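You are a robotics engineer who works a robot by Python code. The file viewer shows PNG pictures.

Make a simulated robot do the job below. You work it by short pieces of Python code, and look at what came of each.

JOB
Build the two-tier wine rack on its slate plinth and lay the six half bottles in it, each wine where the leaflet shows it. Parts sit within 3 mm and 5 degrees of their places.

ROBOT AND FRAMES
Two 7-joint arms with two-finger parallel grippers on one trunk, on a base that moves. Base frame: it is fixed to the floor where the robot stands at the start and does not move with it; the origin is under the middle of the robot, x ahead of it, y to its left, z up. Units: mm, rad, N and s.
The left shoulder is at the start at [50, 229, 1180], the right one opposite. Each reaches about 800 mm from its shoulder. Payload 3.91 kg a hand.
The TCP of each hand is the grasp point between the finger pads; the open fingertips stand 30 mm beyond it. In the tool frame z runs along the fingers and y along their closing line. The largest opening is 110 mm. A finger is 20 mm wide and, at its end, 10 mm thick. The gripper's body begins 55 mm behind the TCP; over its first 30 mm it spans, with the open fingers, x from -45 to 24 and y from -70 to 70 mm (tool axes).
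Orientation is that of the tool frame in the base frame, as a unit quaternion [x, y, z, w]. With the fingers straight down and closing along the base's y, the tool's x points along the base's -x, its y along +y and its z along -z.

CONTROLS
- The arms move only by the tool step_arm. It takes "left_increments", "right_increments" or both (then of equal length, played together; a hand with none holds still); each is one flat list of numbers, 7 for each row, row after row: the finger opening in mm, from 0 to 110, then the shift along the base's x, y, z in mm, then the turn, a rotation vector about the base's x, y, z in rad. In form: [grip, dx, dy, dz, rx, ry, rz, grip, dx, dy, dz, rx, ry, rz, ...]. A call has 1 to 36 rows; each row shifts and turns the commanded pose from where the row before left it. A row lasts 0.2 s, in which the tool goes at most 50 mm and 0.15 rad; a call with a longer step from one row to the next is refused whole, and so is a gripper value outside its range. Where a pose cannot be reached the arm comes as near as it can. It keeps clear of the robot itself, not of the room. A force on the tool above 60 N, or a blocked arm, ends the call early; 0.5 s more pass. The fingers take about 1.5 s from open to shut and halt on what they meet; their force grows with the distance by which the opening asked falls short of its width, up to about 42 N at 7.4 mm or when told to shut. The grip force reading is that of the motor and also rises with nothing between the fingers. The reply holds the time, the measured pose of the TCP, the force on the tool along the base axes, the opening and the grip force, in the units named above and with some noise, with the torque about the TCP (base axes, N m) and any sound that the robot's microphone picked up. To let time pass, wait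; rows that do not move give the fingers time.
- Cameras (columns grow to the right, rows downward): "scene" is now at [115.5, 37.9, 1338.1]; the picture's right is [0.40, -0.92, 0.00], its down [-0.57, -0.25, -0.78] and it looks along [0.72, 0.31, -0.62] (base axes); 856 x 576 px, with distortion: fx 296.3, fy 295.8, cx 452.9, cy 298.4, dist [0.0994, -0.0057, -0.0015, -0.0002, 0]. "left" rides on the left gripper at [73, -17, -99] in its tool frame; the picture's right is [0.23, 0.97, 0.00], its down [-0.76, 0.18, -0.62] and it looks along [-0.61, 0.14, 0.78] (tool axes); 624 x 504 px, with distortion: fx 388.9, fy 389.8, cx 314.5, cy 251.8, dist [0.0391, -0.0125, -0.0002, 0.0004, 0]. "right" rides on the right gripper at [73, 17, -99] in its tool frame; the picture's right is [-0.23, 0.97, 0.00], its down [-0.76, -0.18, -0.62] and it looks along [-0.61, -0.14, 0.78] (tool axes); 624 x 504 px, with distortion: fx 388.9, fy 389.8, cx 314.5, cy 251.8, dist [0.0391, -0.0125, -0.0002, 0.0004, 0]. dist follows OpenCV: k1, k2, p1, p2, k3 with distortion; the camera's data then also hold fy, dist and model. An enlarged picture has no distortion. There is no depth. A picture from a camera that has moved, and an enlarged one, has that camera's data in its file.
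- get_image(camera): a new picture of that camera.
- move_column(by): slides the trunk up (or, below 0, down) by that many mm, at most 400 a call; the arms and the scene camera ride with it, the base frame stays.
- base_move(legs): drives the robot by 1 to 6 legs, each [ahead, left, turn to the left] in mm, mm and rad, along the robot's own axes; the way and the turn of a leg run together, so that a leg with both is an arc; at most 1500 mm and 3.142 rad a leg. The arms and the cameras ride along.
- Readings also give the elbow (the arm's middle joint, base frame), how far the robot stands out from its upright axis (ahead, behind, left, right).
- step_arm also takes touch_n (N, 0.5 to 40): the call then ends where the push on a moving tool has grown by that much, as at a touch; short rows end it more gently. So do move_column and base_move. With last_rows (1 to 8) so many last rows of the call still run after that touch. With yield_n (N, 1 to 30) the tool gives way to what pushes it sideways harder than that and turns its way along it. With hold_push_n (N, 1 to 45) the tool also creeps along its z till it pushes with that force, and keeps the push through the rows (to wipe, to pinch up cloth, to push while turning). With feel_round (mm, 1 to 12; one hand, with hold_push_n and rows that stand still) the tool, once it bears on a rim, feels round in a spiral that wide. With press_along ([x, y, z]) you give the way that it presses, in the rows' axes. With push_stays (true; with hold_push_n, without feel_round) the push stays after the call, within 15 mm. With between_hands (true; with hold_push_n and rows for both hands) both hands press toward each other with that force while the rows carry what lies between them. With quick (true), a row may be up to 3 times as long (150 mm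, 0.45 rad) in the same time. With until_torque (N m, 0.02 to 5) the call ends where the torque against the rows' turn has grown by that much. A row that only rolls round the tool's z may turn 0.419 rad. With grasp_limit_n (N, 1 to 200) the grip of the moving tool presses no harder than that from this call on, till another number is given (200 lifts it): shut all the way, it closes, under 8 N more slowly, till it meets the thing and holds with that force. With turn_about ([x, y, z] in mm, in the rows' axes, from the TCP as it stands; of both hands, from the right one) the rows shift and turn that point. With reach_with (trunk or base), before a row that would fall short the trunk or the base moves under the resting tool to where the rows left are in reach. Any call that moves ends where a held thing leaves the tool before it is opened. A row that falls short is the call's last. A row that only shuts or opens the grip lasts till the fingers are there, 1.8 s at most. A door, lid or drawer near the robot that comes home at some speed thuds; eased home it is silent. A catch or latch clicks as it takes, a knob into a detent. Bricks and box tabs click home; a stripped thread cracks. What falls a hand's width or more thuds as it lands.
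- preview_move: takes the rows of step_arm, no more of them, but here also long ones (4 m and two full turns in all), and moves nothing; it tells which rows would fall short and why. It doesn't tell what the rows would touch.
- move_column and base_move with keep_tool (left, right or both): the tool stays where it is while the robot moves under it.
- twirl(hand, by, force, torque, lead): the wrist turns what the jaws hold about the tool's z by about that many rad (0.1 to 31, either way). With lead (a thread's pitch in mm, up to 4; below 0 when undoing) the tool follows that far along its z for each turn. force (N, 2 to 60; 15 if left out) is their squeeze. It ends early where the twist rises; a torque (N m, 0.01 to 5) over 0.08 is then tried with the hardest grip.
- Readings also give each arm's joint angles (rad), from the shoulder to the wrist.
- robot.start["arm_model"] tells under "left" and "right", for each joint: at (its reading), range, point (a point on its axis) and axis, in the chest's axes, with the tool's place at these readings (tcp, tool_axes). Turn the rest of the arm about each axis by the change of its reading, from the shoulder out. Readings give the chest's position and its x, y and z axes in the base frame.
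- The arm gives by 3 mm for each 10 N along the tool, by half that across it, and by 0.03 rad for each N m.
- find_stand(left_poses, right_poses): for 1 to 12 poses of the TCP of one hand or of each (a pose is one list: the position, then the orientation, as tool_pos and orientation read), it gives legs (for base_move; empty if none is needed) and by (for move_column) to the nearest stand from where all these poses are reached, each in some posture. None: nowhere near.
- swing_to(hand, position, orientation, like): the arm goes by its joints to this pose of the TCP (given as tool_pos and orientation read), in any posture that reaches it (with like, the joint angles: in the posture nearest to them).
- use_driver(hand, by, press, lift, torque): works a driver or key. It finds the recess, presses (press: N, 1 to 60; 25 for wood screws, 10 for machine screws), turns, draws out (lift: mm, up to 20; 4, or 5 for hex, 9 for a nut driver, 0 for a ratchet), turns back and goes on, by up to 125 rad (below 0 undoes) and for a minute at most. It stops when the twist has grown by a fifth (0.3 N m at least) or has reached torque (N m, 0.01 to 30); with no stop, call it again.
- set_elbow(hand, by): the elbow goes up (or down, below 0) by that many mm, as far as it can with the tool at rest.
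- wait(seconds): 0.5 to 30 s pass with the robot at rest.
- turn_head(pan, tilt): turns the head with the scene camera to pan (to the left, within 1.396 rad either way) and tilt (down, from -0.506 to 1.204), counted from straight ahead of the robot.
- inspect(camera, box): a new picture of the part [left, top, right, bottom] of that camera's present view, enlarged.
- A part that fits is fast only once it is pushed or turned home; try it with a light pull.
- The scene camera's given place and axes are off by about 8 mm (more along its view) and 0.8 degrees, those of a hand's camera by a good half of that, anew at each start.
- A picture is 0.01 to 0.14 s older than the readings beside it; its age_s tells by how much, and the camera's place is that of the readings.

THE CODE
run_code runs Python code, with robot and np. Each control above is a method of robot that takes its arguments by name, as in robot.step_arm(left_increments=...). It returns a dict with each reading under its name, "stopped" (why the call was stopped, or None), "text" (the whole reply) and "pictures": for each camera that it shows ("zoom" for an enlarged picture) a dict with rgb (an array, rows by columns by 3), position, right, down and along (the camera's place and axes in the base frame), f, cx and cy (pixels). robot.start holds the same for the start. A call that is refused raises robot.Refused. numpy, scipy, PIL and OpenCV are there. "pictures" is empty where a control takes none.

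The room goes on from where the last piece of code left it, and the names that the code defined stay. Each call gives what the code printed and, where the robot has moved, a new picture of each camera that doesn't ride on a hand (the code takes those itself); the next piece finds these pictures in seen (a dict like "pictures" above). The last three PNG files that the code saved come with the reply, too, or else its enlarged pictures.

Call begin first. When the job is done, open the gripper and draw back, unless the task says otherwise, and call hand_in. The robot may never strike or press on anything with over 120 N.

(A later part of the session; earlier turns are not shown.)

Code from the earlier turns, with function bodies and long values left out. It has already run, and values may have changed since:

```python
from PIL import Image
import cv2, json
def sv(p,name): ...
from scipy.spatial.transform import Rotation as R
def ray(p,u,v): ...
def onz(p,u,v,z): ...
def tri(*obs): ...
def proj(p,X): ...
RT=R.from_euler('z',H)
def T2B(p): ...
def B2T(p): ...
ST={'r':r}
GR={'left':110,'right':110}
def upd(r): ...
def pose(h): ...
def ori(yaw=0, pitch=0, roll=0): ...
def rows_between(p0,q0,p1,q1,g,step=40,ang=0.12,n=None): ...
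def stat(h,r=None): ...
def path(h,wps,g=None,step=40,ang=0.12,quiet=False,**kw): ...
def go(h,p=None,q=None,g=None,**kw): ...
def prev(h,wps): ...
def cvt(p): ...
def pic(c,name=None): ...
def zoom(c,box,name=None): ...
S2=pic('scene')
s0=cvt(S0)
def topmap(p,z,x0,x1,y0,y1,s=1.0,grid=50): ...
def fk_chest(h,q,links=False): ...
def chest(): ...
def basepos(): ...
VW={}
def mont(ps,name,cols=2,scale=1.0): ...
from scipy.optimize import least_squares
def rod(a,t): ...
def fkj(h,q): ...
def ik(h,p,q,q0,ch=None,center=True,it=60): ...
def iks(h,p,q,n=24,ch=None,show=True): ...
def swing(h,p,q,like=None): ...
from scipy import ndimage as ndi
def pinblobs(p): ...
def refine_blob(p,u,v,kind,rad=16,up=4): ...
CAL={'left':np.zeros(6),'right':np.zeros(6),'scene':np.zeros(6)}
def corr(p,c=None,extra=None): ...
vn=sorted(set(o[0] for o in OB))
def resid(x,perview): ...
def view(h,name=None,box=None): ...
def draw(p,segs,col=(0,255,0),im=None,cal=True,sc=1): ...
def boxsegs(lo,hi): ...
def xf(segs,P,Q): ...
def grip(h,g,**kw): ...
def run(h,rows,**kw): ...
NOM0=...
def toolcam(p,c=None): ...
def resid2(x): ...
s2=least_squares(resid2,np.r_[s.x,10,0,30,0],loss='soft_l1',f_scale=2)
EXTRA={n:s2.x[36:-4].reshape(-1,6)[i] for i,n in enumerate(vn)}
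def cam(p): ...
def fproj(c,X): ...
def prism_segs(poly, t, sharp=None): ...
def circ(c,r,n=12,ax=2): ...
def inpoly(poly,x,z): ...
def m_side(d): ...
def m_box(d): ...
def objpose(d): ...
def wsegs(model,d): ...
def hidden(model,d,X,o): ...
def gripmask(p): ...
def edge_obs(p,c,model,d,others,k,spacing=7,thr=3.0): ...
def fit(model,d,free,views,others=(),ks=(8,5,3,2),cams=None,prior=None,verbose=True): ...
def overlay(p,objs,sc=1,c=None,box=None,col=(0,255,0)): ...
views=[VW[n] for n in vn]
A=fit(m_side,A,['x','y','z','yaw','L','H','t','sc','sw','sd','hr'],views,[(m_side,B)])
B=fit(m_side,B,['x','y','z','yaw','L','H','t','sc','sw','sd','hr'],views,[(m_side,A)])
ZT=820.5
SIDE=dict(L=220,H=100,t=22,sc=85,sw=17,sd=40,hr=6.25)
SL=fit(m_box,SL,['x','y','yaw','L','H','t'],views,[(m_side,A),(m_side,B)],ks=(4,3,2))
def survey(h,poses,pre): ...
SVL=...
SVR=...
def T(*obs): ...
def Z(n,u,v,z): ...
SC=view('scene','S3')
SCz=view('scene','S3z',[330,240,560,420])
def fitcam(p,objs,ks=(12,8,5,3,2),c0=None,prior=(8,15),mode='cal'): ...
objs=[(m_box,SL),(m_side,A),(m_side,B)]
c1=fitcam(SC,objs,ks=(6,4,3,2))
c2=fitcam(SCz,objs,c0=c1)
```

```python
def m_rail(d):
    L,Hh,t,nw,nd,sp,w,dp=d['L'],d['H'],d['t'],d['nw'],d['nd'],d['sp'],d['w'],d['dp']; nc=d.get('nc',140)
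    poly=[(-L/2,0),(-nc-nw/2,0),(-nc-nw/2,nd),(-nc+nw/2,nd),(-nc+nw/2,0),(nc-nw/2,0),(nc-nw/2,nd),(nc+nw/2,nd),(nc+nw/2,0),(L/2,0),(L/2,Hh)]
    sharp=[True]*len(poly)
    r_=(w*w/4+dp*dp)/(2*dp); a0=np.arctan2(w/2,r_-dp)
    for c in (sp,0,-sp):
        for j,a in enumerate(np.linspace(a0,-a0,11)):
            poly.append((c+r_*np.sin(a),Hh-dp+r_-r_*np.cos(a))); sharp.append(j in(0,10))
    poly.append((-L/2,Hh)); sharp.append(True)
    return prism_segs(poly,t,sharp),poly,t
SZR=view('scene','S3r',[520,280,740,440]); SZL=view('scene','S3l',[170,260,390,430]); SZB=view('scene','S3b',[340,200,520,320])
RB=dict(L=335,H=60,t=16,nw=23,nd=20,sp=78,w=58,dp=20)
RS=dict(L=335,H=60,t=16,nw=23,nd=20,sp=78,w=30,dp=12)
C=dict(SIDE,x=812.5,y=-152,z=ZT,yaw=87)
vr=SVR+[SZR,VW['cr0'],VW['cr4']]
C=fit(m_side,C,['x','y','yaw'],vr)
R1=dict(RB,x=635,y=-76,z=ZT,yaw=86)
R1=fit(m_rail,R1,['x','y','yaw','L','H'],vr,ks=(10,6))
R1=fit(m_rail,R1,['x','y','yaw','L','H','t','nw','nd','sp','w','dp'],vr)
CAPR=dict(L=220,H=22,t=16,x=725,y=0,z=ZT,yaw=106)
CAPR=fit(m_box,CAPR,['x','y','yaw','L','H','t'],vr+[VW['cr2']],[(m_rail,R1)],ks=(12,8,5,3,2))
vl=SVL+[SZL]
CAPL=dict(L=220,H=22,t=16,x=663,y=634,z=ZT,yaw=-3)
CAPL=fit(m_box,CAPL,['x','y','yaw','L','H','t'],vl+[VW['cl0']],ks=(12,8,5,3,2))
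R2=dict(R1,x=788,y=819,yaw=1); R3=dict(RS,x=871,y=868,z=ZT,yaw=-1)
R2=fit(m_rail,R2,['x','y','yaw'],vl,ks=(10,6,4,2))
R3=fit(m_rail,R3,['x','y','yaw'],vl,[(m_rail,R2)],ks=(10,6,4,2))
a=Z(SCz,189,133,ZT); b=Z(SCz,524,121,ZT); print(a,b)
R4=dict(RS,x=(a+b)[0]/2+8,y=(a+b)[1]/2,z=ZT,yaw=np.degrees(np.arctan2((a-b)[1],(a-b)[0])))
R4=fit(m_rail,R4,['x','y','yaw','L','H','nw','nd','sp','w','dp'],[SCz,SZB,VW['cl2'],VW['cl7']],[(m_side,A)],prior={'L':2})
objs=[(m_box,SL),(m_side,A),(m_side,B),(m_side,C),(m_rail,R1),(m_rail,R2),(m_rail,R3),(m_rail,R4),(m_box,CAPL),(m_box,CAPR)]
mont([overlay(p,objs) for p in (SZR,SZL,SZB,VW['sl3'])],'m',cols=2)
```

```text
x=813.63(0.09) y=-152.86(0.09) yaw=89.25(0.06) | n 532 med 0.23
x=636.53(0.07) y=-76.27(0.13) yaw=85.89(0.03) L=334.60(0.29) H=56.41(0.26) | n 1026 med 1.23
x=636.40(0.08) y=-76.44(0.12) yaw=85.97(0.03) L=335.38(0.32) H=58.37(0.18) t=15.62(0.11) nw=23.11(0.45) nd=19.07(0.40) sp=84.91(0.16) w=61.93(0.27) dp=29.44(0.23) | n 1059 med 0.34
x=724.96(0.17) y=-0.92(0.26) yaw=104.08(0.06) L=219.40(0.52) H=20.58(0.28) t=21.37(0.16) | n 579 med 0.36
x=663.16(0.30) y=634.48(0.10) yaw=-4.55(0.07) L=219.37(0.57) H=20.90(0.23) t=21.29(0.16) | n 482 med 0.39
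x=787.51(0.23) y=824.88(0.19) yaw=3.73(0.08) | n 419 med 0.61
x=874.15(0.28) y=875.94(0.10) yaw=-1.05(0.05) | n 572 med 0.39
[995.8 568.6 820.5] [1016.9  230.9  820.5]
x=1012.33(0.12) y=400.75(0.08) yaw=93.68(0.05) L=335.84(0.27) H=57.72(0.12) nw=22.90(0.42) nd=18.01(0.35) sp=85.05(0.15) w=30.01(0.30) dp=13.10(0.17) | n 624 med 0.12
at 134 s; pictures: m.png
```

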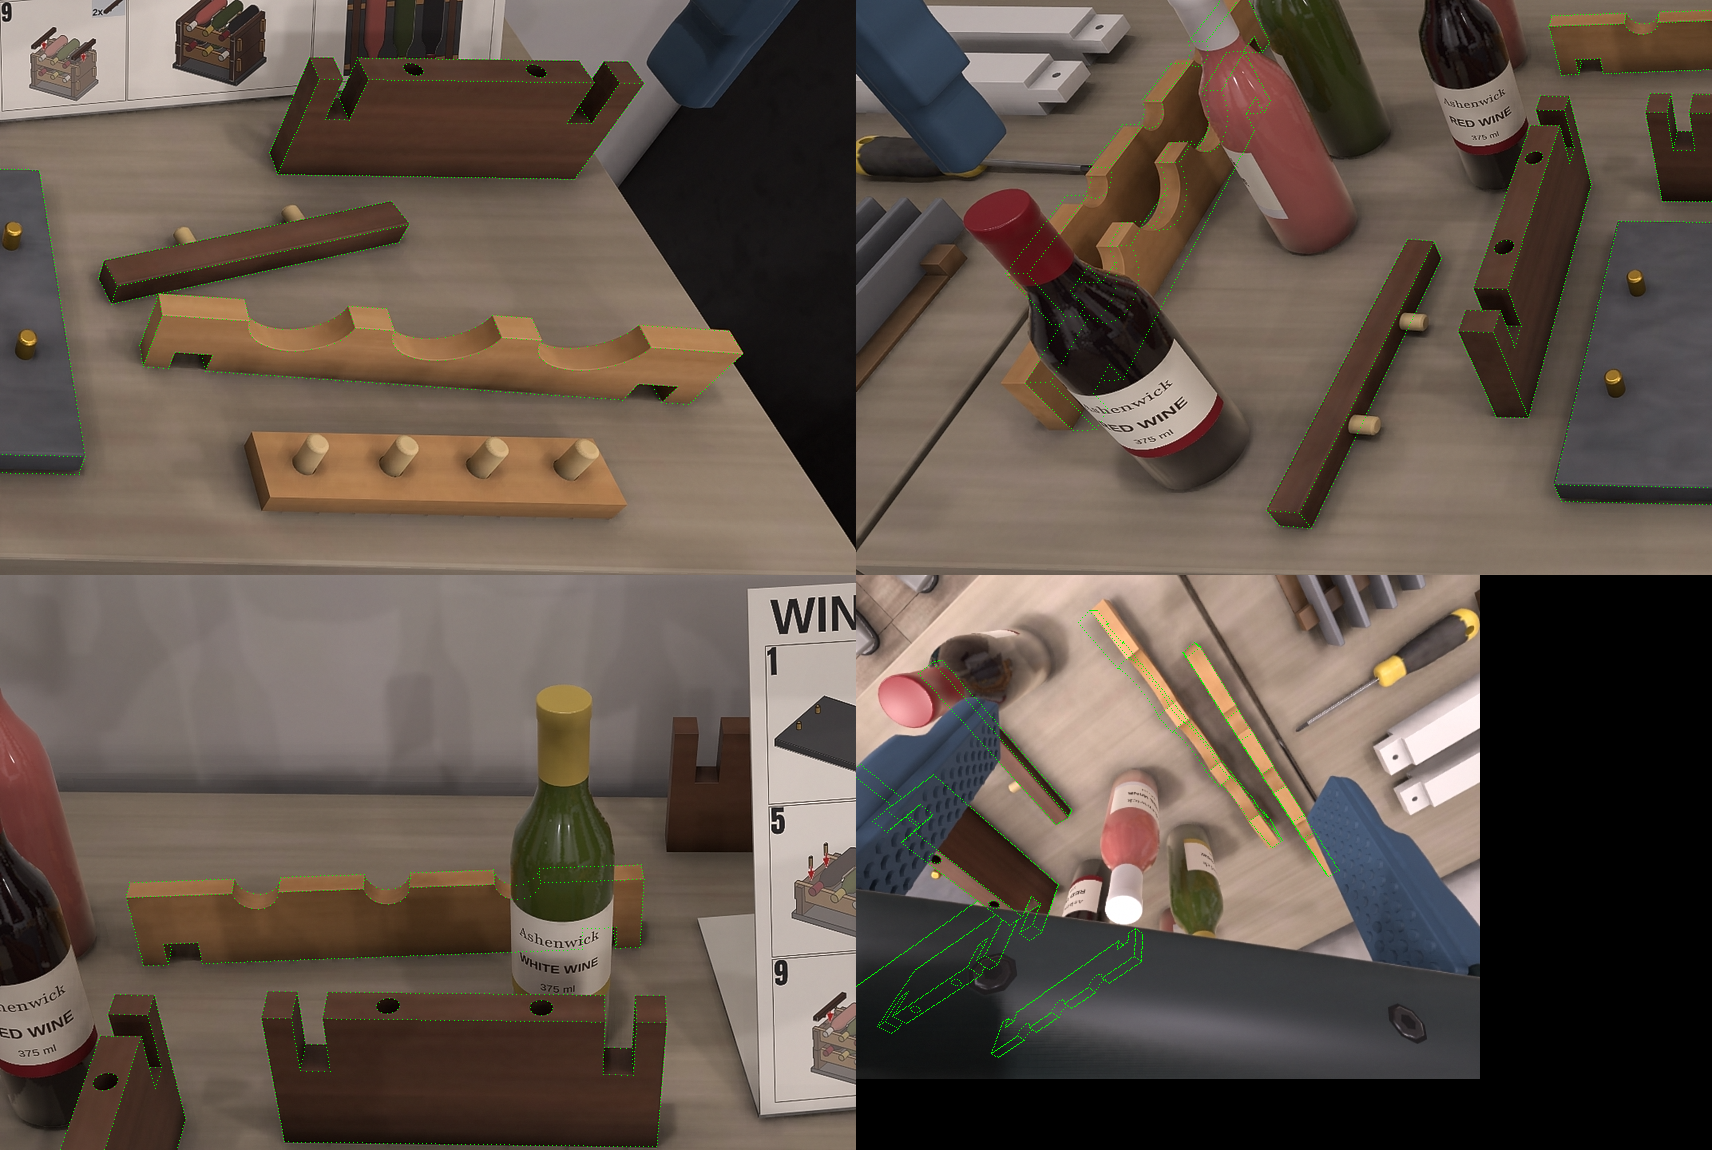

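```python
RB=dict(L=336,H=58,t=16,nw=23,nd=18,sp=85,w=62,dp=29.5); RS=dict(RB,w=30,dp=13)
R1=dict(RB,x=R1['x'],y=R1['y'],z=ZT,yaw=R1['yaw']); R4=dict(RS,x=R4['x'],y=R4['y'],z=ZT,yaw=R4['yaw'])
R2=fit(m_rail,dict(RB,x=788,y=829,z=ZT,yaw=1),['x','y','yaw'],vl,ks=(6,4,2))
R3=fit(m_rail,dict(RS,x=874,y=876,z=ZT,yaw=-1),['x','y','yaw'],vl,[(m_rail,R2)],ks=(4,2))
print('D',Z(SZB,667,851-575,ZT),Z(SZB,748,853-575,ZT),Z(SZB,672,731-575,ZT+100),Z(SZB,748,733-575,ZT+100))
print('table far',Z(SZB,200,794-575,ZT),Z(SZB,640,798-575,ZT))
print('table near',Z('sr0',128,166,ZT),Z('sr0',620,66,ZT),Z('sl0',497,38,ZT),Z('sr1',698-624,27,ZT),Z('sr1',830-624,260,ZT))
print('white2',Z(SZB,564,697-575,1058.5))
print('leaflet',Z(SZB,760,1117-575,ZT),Z(SZB,698,917-575,ZT),Z(SC,647,305,ZT), T((SC,498,202),(dict(S2,cam='scene'),477,215)),T((SC,658,190),(dict(S2,cam='scene'),611,208)))
print('rose2',Z(SC,329,207,1058.5))
def fs(h,poses):
    r=robot.find_stand(**{h+'_poses':[[float(x) for x in np.r_[T2B(p),(RT*q).as_quat()]] for p,q in poses]})
    print(h,r['text'] if r else r); return r
for h in('left','right'):
    fs(h,[([1150,100,905],ori(90))]); fs(h,[([1150,100,905],ori(-90))]); fs(h,[([1012,400,860],ori(90))])
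print(basepos())
```

```text
x=787.91(0.12) y=831.12(0.08) yaw=0.28(0.04) | n 650 med 0.31
x=874.48(0.17) y=876.34(0.08) yaw=-1.01(0.05) | n 610 med 0.27
D [1125.9  207.7  820.5] [1123.8  148.2  820.5] [1127.8  210.1  920.5] [1125.4  158.   920.5]
table far [1198.9  566.7  820.5] [1195.1  224.8  820.5]
table near [ 509.6 -283.4  820.5] [522.8 162.4 820.5] [530.5 913.2 820.5] [ 513.3 -283.8  820.5] [ 800.9 -265.2  820.5]
white2 [ 933.2  286.7 1058.5]
[ 981.7  189.  1096.2] [0.5, 0.5]
[1072.7 -243.3 1075.8] [0.0, 0.0]
leaflet [855.9 166.9 820.5] [1048.   190.4  820.5] [ 894.  -252.   820.5] [ 981.7  189.  1096.2] [1072.7 -243.3 1075.8]
rose2 [1022.4  636.  1058.5]
left legs: None
by: None
left legs: None
by: None
left legs: [[150.0, 0.0, 0.0], [0.0, 0.0, -1.047]]
by: -200.0
right legs: None
by: None
right legs: None
by: None
right legs: [[150.0, 150.0, 0.0], [0.0, 0.0, 1.047]]
by: -200.0
[153.7 298.5  -0.4]
at 134 s; pictures: scene
```

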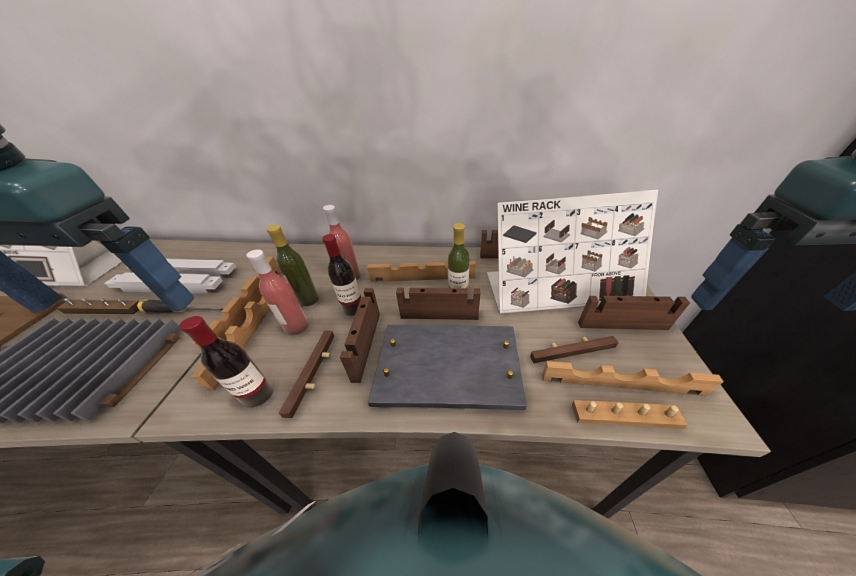

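```python
S2c=dict(S2,cam='scene')
for n,uv in dict(legL1=(283,514),legL2=(301,513),legR=(585,521),cab1=(702,498),cab2=(660,423),cab3=(850,497)).items(): print(n,Z(S2c,*uv,0))
s0c=dict(s0,cam='scene')
for n,uv in dict(legR=(523,497),cab1=(650,480),cab2=(600,372),cab3=(850,503),wall=(590,366)).items(): print(n,Z(s0c,*uv,0))
def bmove(a,l=0,t=0,**kw):
    t0=ST['r']['time']; r=upd(robot.base_move(legs=[[float(a),float(l),float(np.radians(t))]],**kw))
    extra=[x for x in r['text'].split('\n') if not any(x.startswith(k) for k in ('time','left_','right_','trunk travel','robot x','stands out','chest','head pan'))]
    print('base',chest()[0],basepos(),'dt %.1f'%(r['time']-t0),r['stopped'],extra,r['stands out']); return r
upd(robot.wait(seconds=0.5))
bmove(-40);bmove(40);bmove(40)
```

```text
legL1 [572.1 935.1   0. ]
legL2 [573.  866.4   0. ]
legR [ 558.5 -258.9    0. ]
cab1 [ 663.9 -751.7    0. ]
cab2 [ 976.1 -767.     0. ]
cab3 [  713.1 -1305.      0. ]
legR [ 557.9 -252.4    0. ]
cab1 [ 658.6 -755.1    0. ]
cab2 [1165.7 -743.     0. ]
cab3 [  662. -1400.     0.]
wall [1202.5 -703.4    0. ]
base [ 117.3  295.  1283. ] [112.9 294.1  -0.1] dt 1.4 None [] [393.0, 295.0, 591.0, 584.0]
base [ 156.5  294.9 1282. ] [158.6 296.7  -0.2] dt 1.4 None [] [392.0, 295.0, 591.0, 584.0]
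base [ 196.4  294.2 1280.8] [193.7 295.5  -0.1] dt 1.5 None [] [392.0, 295.0, 591.0, 584.0]
at 139 s; pictures: scene
```

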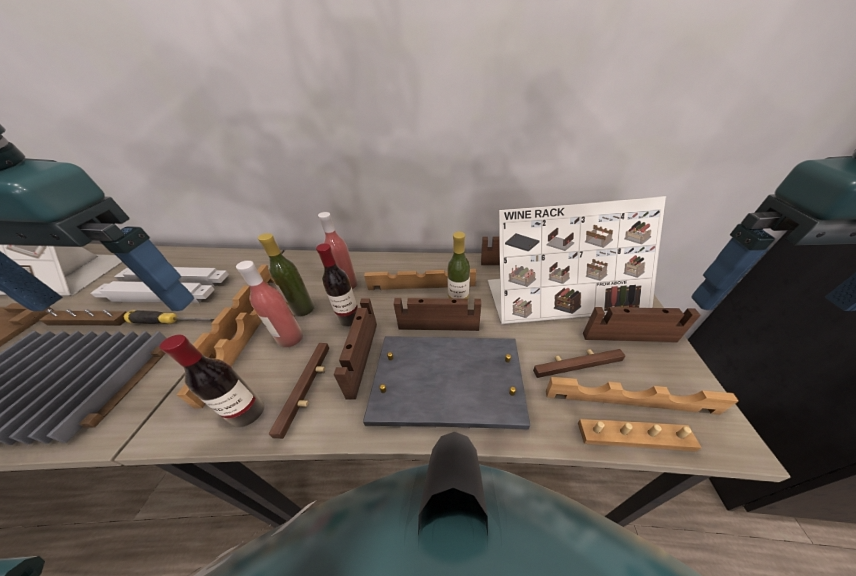

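```python
for i in range(4):
    t0=ST['r']['time']; r=bmove(30)
    if r['time']-t0>1.7 or r['stopped']: break
```

```text
base [ 225.6  294.8 1282.7] [229.  294.6  -0.2] dt 1.3 None [] [392.0, 295.0, 591.0, 584.0]
base [ 257.4  295.4 1282. ] [256.5 296.1  -0.2] dt 1.4 None [] [392.0, 295.0, 591.0, 584.0]
base [ 285.8  294.4 1281.9] [287.5 294.5   0. ] dt 1.4 None [] [392.0, 295.0, 591.0, 584.0]
base [ 317.2  295.7 1281.8] [314.9 292.1  -0.3] dt 1.2 None [] [394.0, 295.0, 591.0, 584.0]
at 144 s; pictures: scene
```

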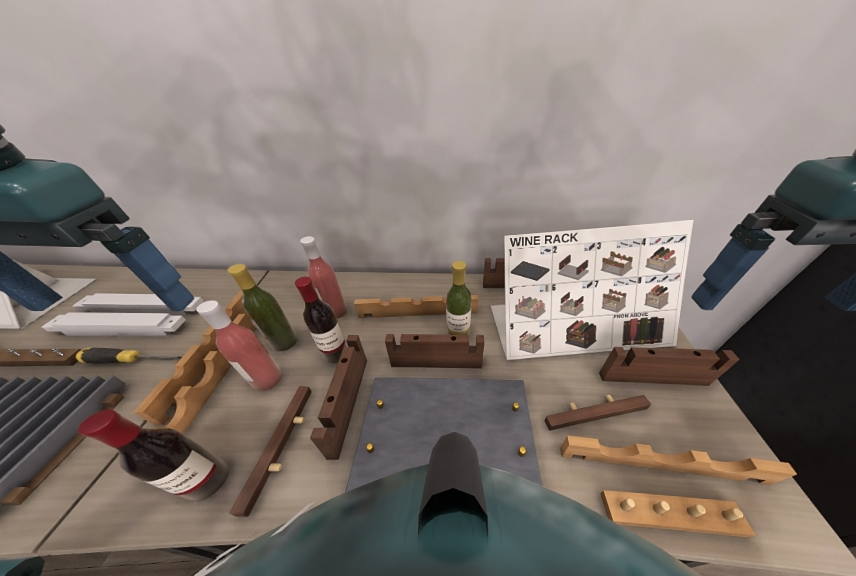

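```python
S4=view('scene','S4')
FA=view('scene','FA',[605,305,680,356]); sv(FA,'z1')
LF=view('scene','LF',[495,210,705,365]); sv(LF,'z2')
FB=view('scene','FB',[550,308,615,356]); sv(FB,'z3')
```

```text
at 144 s; pictures: z1.png, z2.png, z3.png
```

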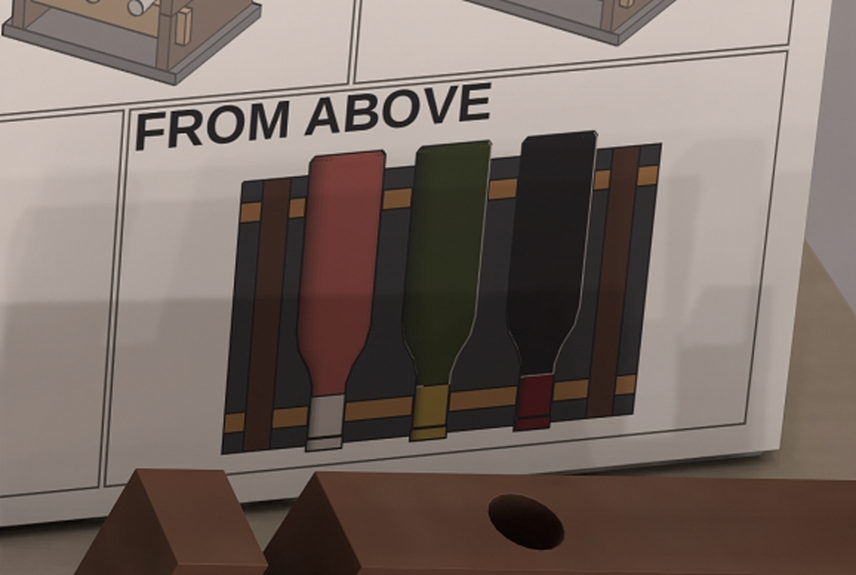

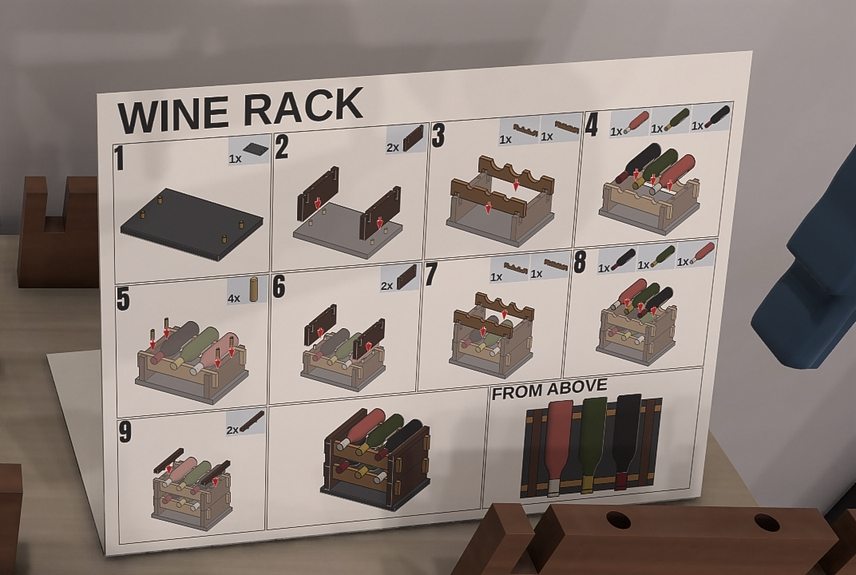

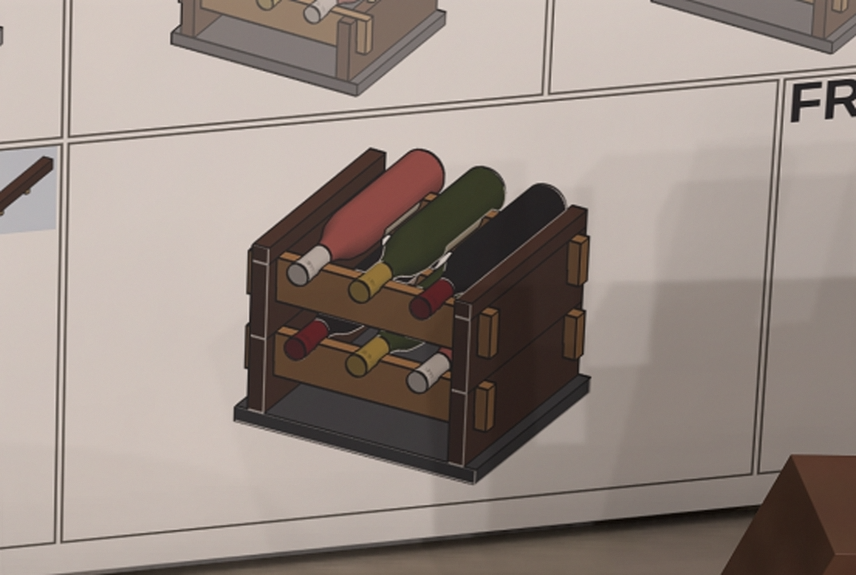

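```python
src=np.float32([[243,182],[662,142.5],[633,414],[221.5,454]]); k=3
dst=np.float32([[0,0],[336,0],[336,220],[0,220]])*k+[30,90]
Hm=cv2.getPerspectiveTransform(src,dst.astype(np.float32))
w=cv2.warpPerspective(FA['rgb'],Hm,(336*k+60,220*k+180),flags=cv2.INTER_CUBIC)
w=np.clip(w.astype(float)*1.5,0,255).astype(np.uint8)
for yy in range(-130,131,10):
    r_=int(90+(110-yy)*k); cv2.line(w,(0,r_),(12,r_),(0,0,255),1); cv2.putText(w,str(yy),(w.shape[1]-32,r_+4),0,0.35,(0,0,255),1)
Image.fromarray(w).save('m.png')
for cx in (-85,0,85):
    col=w[:,int(30+(168+cx)*k)-15:int(30+(168+cx)*k)+15].astype(float).mean(1); g=np.linalg.norm(np.diff(col,axis=0),axis=1)
    pk=[i for i in range(3,len(g)-3) if g[i]==g[i-3:i+4].max() and g[i]>8]
    print(cx,[(round(110-(i+.5-90)/k,1),int(g[i])) for i in pk])
for cx in (-42.5,42.5):
    col=w[:,int(30+(168+cx)*k)-15:int(30+(168+cx)*k)+15].astype(float).mean(1); g=np.linalg.norm(np.diff(col,axis=0),axis=1)
    pk=[i for i in range(3,len(g)-3) if g[i]==g[i-3:i+4].max() and g[i]>8]
    print(cx,[(round(110-(i+.5-90)/k,1),int(g[i])) for i in pk])
```

```text
-85 [(125.8, 89), (-68.5, 27), (-70.2, 46), (-102.8, 49), (-105.5, 52), (-113.5, 60), (-115.2, 67), (-126.2, 48), (-128.2, 47), (-131.8, 39)]
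0 [(125.8, 84), (-70.5, 28), (-102.8, 29), (-105.2, 28), (-113.2, 37), (-115.2, 63), (-125.8, 44), (-127.8, 46)]
85 [(125.5, 91), (-68.8, 35), (-70.5, 30), (-102.8, 8), (-105.2, 8), (-114.8, 59), (-125.8, 48), (-127.8, 52)]
-42.5 [(110.8, 82), (92.5, 34), (78.2, 31), (-75.5, 10), (-77.5, 26), (-92.2, 30), (-93.8, 10), (-108.2, 13), (-110.2, 64), (-126.2, 51), (-127.8, 52), (-137.2, 26)]
42.5 [(110.5, 86), (92.2, 32), (77.8, 30), (-75.5, 11), (-77.5, 28), (-91.8, 29), (-110.2, 66), (-126.2, 55), (-127.8, 51)]
at 144 s; pictures: m.png
```

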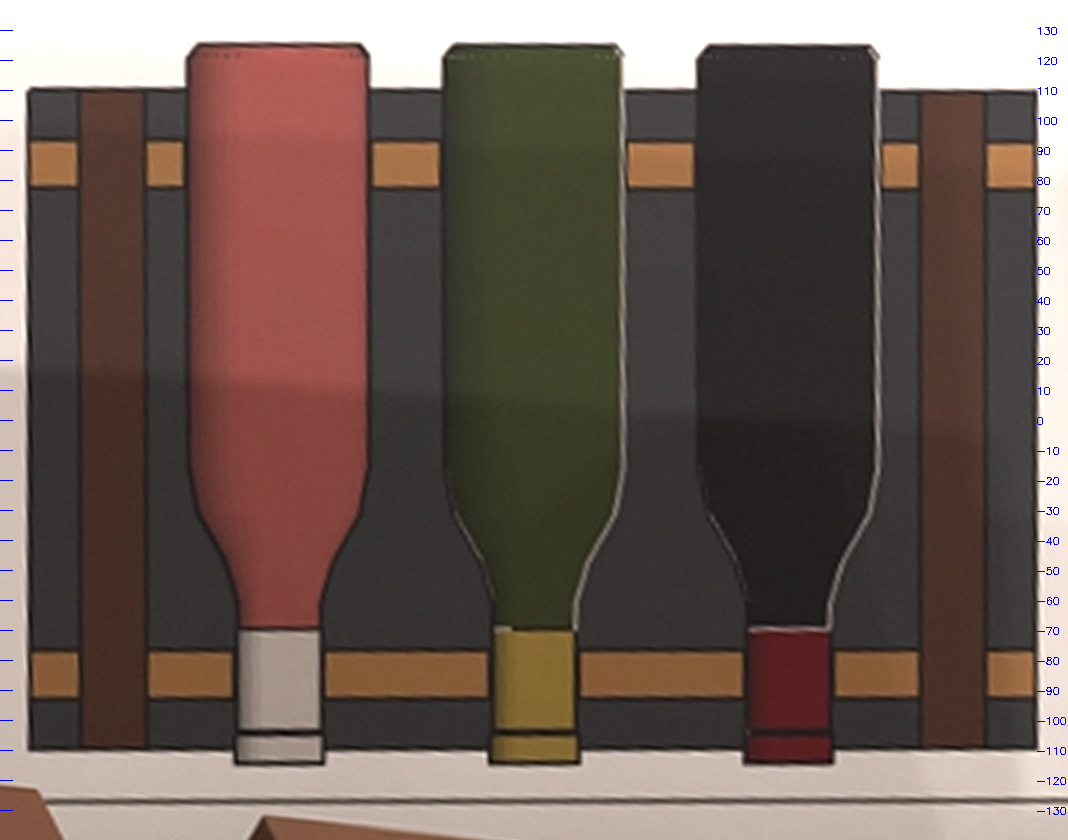

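```python
bmove(-75)
A=dict(SIDE,x=A['x'],y=A['y'],z=ZT,yaw=A['yaw']); B=dict(SIDE,x=B['x'],y=B['y'],z=ZT,yaw=B['yaw'])
SL.update(L=335,t=220,H=22.4)
ZS=ZT+22.4
def settle(t=0.5): return upd(robot.wait(seconds=t))
def goto(h,p,q,g=None,tol=0.5,n=2,**kw):
    r=go(h,p,q,g,quiet=True,**kw)
    for i in range(n):
        if r.get('short'): break
        P,Q=pose(h)
        if np.linalg.norm(P-p)<tol and (Q*q.inv()).magnitude()<0.003: break
        r=go(h,p,q,quiet=True)
    stat(h); return r
def ctool(p):
    # tool pose derived from the camera's reading
    N=NOM0[p['cam']]; Mn=np.stack([N['right'],N['down'],N['along']],1); Mw=np.stack([p['right'],p['down'],p['along']],1)
    Q=R.from_matrix(Mw@np.linalg.inv(Mn)); return p['position']-Q.apply(N['position']),Q
go('left',[640,500,1150],ori(0),g=50); settle()
v=view('left'); objs=[(m_box,SL),(m_side,A),(m_side,B)]
e=fitcam(v,objs,ks=(6,4,2),prior=(2,3),mode='ex')
print(ctool(v)[0],pose('left')[0])
mont([overlay(v,objs,2)[:720]],'m',cols=1)
```

```text
base [ 243.1  294.3 1281.8] [242.4 296.3  -0.1] dt 1.6 None [] [393.0, 295.0, 591.0, 584.0]
left p [ 640.9  501.1 1147.3] z [-0.003, 0.005, -1.0] y [0.002, 1.0, 0.005] F [ 0.2 -0.5  0.1] M [0.03, 0.01, 0.02] open 49.9 gf 0.0 stop None
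cam fit [-0.2 -0.6  0.7  3.8  2.6 -0.7] med 0.15 331
[ 640.3  500.  1147.5] [ 640.4  501.2 1146.8]
at 148 s; pictures: scene, m.png
```

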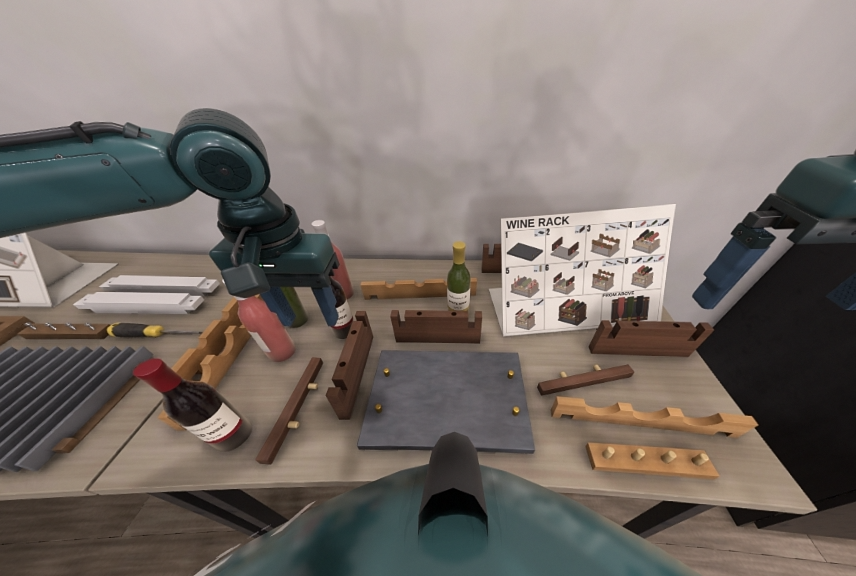

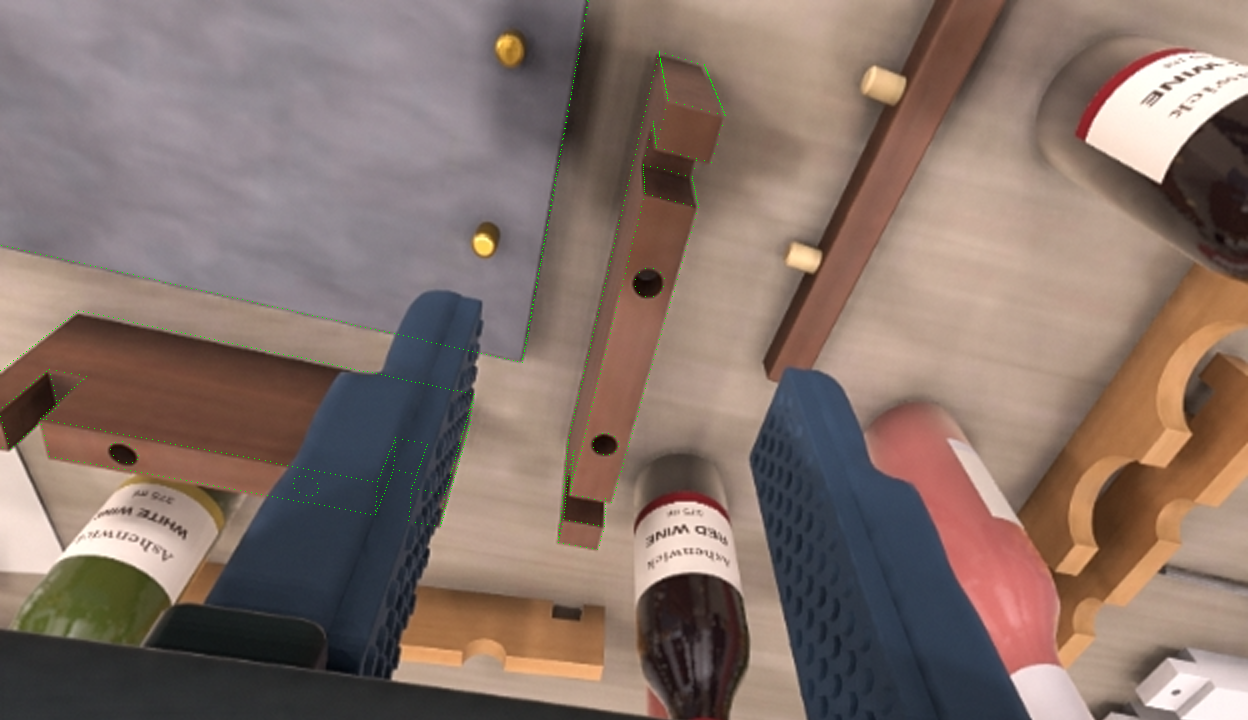

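```python
qB=ori(B['yaw'])
goto('left',np.array([B['x'],B['y'],975]),qB,g=46)
settle(); v=view('left')
B1=fit(m_side,B,['x','y','yaw'],[v],ks=(8,5,3,2))
P,Q=ctool(v); print('ctool',P,'rel',Q.inv().apply(np.array([B1['x'],B1['y'],920.5])-P), (Q*qB.inv()).as_rotvec()*1000)
mont([overlay(v,[(m_side,B1),(m_box,SL)],2)[:720]],'m',cols=1)
```

```text
left p [742.1 524.9 974.5] z [0.001, -0.004, -1.0] y [0.006, 1.0, -0.004] F [-0.2 -0.   0.5] M [-0.02, -0.01, -0.01] open 45.7 gf 0.1 stop None
x=744.07(0.15) y=522.99(0.05) yaw=-0.45(0.06) | n 216 med 0.21
ctool [743.1 522.4 974.7] rel [-0.8  0.8 54.2] [-3.9 -3.2  4.7]
at 151 s; pictures: scene, m.png
```

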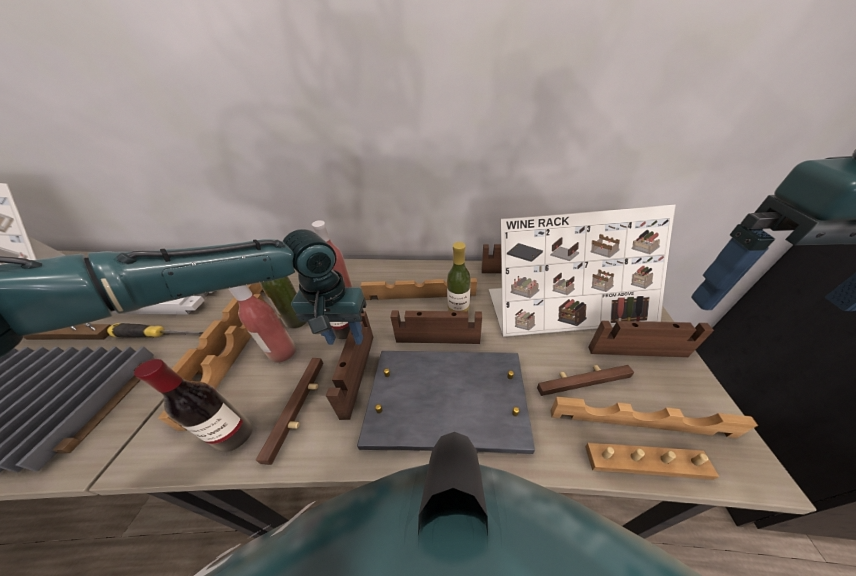

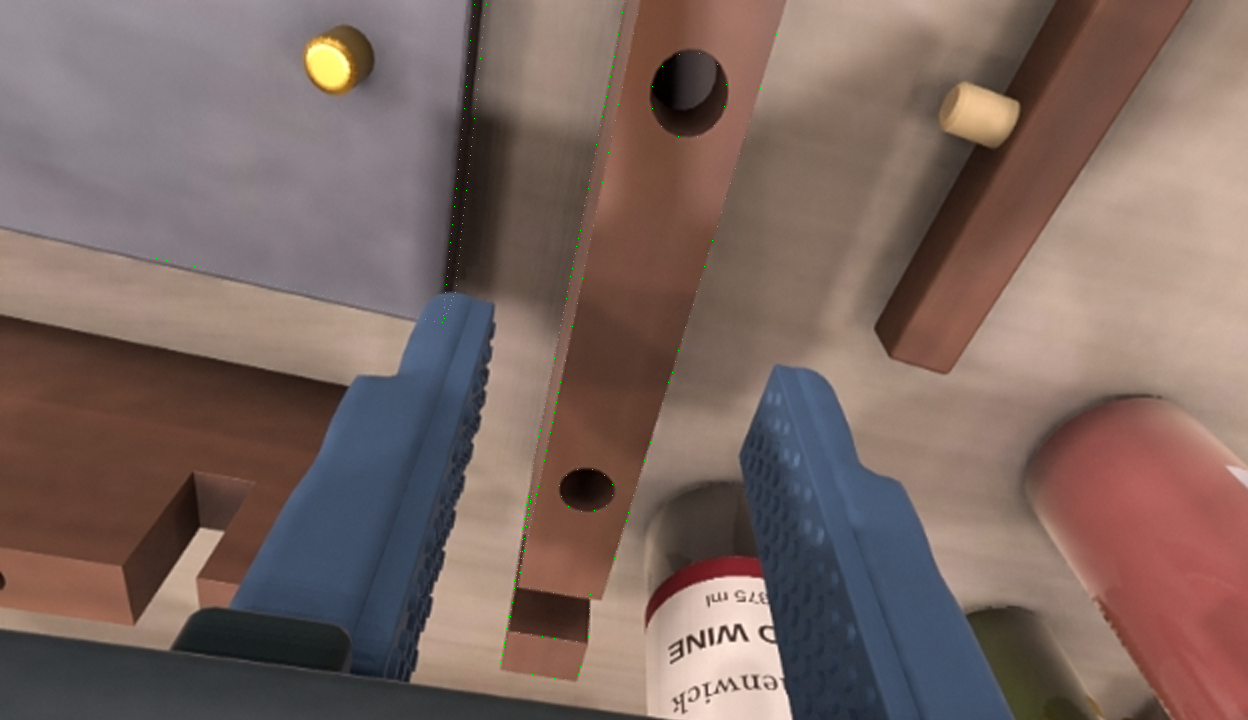

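```python
BOT={'red1':[606,725.7],'rose1':[802.8,723.4],'white1':[912.8,732.6],'red2':[879,588],'rose2':[1022,636],'white2':[933,286.7]}
BPROF=np.array([[0,27],[4,30],[140,30],[155,27.5],[170,18],[185,13.5],[229,13.5],[229.1,14.5],[240,14.5]])
def cloud(skip=()):
    out={}
    for n,(x,y) in BOT.items():
        if n in skip: continue
        zs=np.arange(0,241,10.); rr=np.interp(zs,*BPROF.T); t=np.linspace(0,2*np.pi,16,endpoint=False)
        out[n]=np.stack([x+rr[:,None]*np.cos(t),y+rr[:,None]*np.sin(t),ZT+zs[:,None]+0*t],-1).reshape(-1,3)
    a,b,c,d=[np.array(v,float) for v in LEAF]; u=np.linspace(0,1,44)[:,None,None]; w=np.linspace(0,1,30)[None,:,None]
    out['leaflet']=((a*(1-u)+b*u)*(1-w)+(d*(1-u)+c*u)*w).reshape(-1,3)
    for n,(m,dd) in PARTS.items():
        if n in skip: continue
        out[n]=np.concatenate([np.linspace(a,b,max(2,int(np.linalg.norm(a-b)/8))) for a,b in wsegs(m,dd)])
    for n,X in XTRA.items():
        if n not in skip: out[n]=X
    return out
XTRA={}
print(T((LF,97,94),(SC,498,202),(S2c,477,215)),T((LF,753,51),(SC,658,190),(S2c,611,208)),Z(LF,106,557,ZT),Z(LF,700,499,ZT),Z(LF,47,354,ZT))
LEAF=[[856,167,ZT],[894,-252,ZT],[985,-240,1110],[950,178,1110]]
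PARTS={'A':(m_side,A),'B':(m_side,B),'C':(m_side,C),'R1':(m_rail,R1),'R2':(m_rail,R2),'R3':(m_rail,R3),'R4':(m_rail,R4),'capL':(m_box,CAPL),'capR':(m_box,CAPR),'slate':(m_box,SL)}
print(B2T(ST['r']['left_elbow']),ST['r']['left_joint angles'])
sv(view('scene',None,[0,180,400,440]),'z1')
```

```text
[ 988.2  188.3 1093.4] [0.2, 0.7, 0.6]
[1062.6 -237.7 1080.2] [0.7, 1.0, 0.5]
[ 988.2  188.3 1093.4] [1062.6 -237.7 1080.2] [854.9 166.2 820.5] [ 906.6 -253.2  820.5] [1046.1  190.1  820.5]
[ 531.   723.6 1239.9] [1.412, 0.759, -1.712, 1.55, 1.459, -1.316, 0.81]
at 151 s; pictures: z1.png
```

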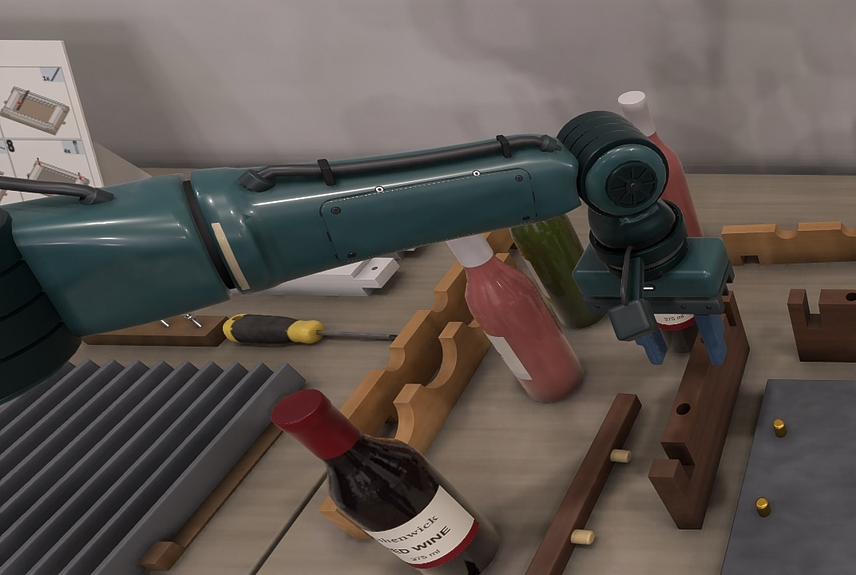

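```python
LEAF=[[855,166,ZT],[907,-253,ZT],[1052,-237,1090],[988,188,1093]]
u=np.linspace(0,1,44)[:,None,None]; w=np.linspace(0,1,20)[None,:,None]
a,b,c,d=[np.array(v,float) for v in ([855,166,ZT+1],[907,-253,ZT+1],[1098,-230,ZT+1],[1046,190,ZT+1])]
XTRA['leafbase']=((a*(1-u)+b*u)*(1-w)+(d*(1-u)+c*u)*w).reshape(-1,3)
def dseg(X,a,b,ra,rb):
    ab=b-a; t=np.clip((X-a)@ab/(ab@ab),0,1); return (np.linalg.norm(X-a-t[:,None]*ab,axis=1)-(ra+(rb-ra)*t)).min()
def dbox(X,lo,hi):
    lo=np.array(lo,float);hi=np.array(hi,float); q=np.maximum(lo-X,X-hi)
    return (np.linalg.norm(np.maximum(q,0),axis=1)+np.minimum(q.max(1),0)).min()
def clear1(h,x,g,CL,ch=None,held=None):
    c,C_=ch or chest(); P,M,pts,_=fkj(h,x); P=c+C_@P; M=C_@M; pts=c+pts@C_.T
    sy=-1 if h=='left' else 1; res=[]
    for n,X in CL.items():
        Xl=(X-P)@M
        ds={'upper':dseg(X,pts[1],pts[3],70,65),'fore':dseg(X,pts[3],pts[5],60,45),'wrist':dseg(X,pts[5],P-M[:,2]*130,48,45),
            'body':dbox(Xl,[-45,-70,-115],[28,70,-55]),'cam':dseg(Xl,np.array([40,sy*12,-135.]),np.array([82,sy*19,-111.]),15,30),
            'fing':min(dbox(Xl,[-10,g/2,5],[10,g/2+11,30]),dbox(Xl,[-10,-g/2-11,5],[10,-g/2,30]),dbox(Xl,[-12,g/2,-55],[12,g/2+22,5]),dbox(Xl,[-12,-g/2-22,-55],[12,-g/2,5]))}
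        k=min(ds,key=ds.get); res.append((ds[k],n,k))
    Zs=[(P+M@np.array(v))[2] for v in [(sx*10,s_*(g/2+11),30) for sx in(-1,1) for s_ in(-1,1)]+[(sx,s_*70,zz) for sx in(-45,28) for s_ in(-1,1) for zz in(-55,-115)]]
    res.append((min(min(Zs),(P+M@np.array([82,sy*19,-111.]))[2]-30,pts[5][2]-48,pts[3][2]-65 if pts[3][0]>470 else 1e9)-ZT,'table','any'))
    return res,pts
def check(h,wps,g=None,skip=(),x0=None,ch=None,start=None,show=4,step=25):
    g=GR[h] if g is None else g; CL=cloud(skip); x=np.array(ST['r'][h+'_joint angles'] if x0 is None else x0,float); p,q=start or pose(h)
    for w in wps:
        p1=np.array(w[0],float) if w[0] is not None else p; q1=w[1] if len(w)>1 and w[1] is not None else q
        rv=(q1*q.inv()).as_rotvec(); n=max(1,int(np.ceil(max(np.linalg.norm(p1-p)/step,np.linalg.norm(rv)/0.12))))
        best={}; em=0; mm=9
        for i in range(1,n+1):
            x,e,m,el=ik(h,p+(p1-p)*i/n,R.from_rotvec(rv*i/n)*q,x,ch,center=False,it=12); em=max(em,e); mm=min(mm,m)
            res,pts=clear1(h,x,g,CL,ch)
            for d_,nm,k in res:
                if nm not in best or d_<best[nm][0]: best[nm]=(d_,k)
        o=sorted(best.items(),key=lambda kv:kv[1][0])[:show]
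        print('->',p1,'err %.1f margin %.2f'%(em,mm),'j',np.round(x,2).tolist(),'elb',np.round(el),[(nm,k,int(d_)) for nm,(d_,k) in o])
        p,q=p1,q1
    return x
check('left',[([742.1,524.9,908],qB),([742,524,1000],qB),([681.7,450,1000],qB),([681.7,450,930],qB)],skip=['B'])
```

```text
-> [742.1 524.9 908. ] err 0.0 margin 0.73 j [1.3, 0.7, -1.75, 1.44, 1.4, -1.19, 0.78] elb [ 532.  708. 1212.] [('slate', 'fing', 37), ('table', 'any', 57), ('red2', 'body', 61), ('A', 'body', 63)]
-> [ 742.  524. 1000.] err 0.0 margin 0.64 j [1.46, 0.77, -1.7, 1.58, 1.49, -1.37, 0.81] elb [ 527.  725. 1253.] [('slate', 'fing', 59), ('red2', 'body', 65), ('A', 'body', 80), ('table', 'any', 80)]
-> [ 681.7  450.  1000. ] err 0.0 margin 0.63 j [1.45, 0.71, -1.71, 1.82, 1.43, -1.38, 1.13] elb [ 540.  708. 1250.] [('red2', 'body', 92), ('A', 'fing', 110), ('red1', 'fore', 126), ('slate', 'fing', 127)]
-> [681.7 450.  930. ] err 0.0 margin 0.67 j [1.33, 0.66, -1.78, 1.72, 1.32, -1.26, 1.12] elb [ 541.  698. 1217.] [('slate', 'fing', 57), ('table', 'any', 79), ('red1', 'fore', 97), ('A', 'body', 124)]
at 151 s; pictures: none, as the robot has not moved
```

```python
def rel(h,d=(0,0,0),rv=(0,0,0),step=40,n=None,quiet=False,still=0,**kw):
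    d=np.array(d,float); rv=np.array(rv,float)
    n=n or max(1,int(np.ceil(max(np.linalg.norm(d)/step,np.linalg.norm(rv)/0.12))))
    r=run(h,[[GR[h],*(T2B(d)/n),*(T2B(rv)/n)]]*n+[[GR[h],0,0,0,0,0,0]]*still,**kw)
    if not quiet: stat(h)
    return r
rel('left',[0.6,0.5,-66],rv=[0.004,0.002,0.0],step=20)
grip('left',0); settle(); stat('left')
rel('left',[0,0,15],step=8); settle(); stat('left')
rel('left',[0,0,65],step=25)
SLYAW=89.23-90
def slate(dx,dy,z): 
    return np.array([SL['x'],SL['y'],0])+R.from_euler('z',SL['yaw']-90,degrees=True).apply([dx,dy,0])+[0,0,z]
SL.update(x=679.7,y=310.05)
tL=slate(0,140,0); print(tL)
goto('left',np.array([tL[0],tL[1],ZS+88+45]),ori(SLYAW))
settle()
vh=view('left'); vs=view('scene',None,[330,300,560,470])
mont([vh,vs],'m')
```

```text
left p [743.6 525.5 908.4] z [0.001, 0.006, -1.0] y [0.004, 1.0, 0.006] F [ 0.3 -0.1 -0.3] M [-0.01, -0.02, -0.01] open 45.7 gf 0.1 stop None
left p [743.9 525.2 909.4] z [0.003, 0.004, -1.0] y [0.004, 1.0, 0.004] F [ 0.1  0.2 -1.4] M [-0.05, -0.01, -0.01] open 21.6 gf 41.7 stop None
left p [742.8 525.3 923.3] z [0.001, 0.006, -1.0] y [0.006, 1.0, 0.006] F [ 0.3 -0.  -3.3] M [0.0, 0.0, -0.02] open 21.6 gf 42.4 stop None
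left p [743.2 525.4 923.4] z [0.001, 0.006, -1.0] y [0.006, 1.0, 0.006] F [-0.6 -0.4 -3.2] M [-0.0, -0.03, 0.0] open 21.6 gf 42.1 stop None
left p [742.4 525.1 989.7] z [0.001, 0.006, -1.0] y [0.006, 1.0, 0.006] F [ 0.5 -0.9 -2.5] M [-0.0, 0.02, 0.0] open 21.6 gf 42.3 stop None
[681.6 450.    0. ]
left p [681.4 450.4 975.3] z [0.004, -0.003, -1.0] y [0.012, 1.0, -0.003] F [-0.4  0.1 -3.5] M [0.01, -0.01, 0.0] open 21.6 gf 42.0 stop None
at 159 s; pictures: scene, m.png
```

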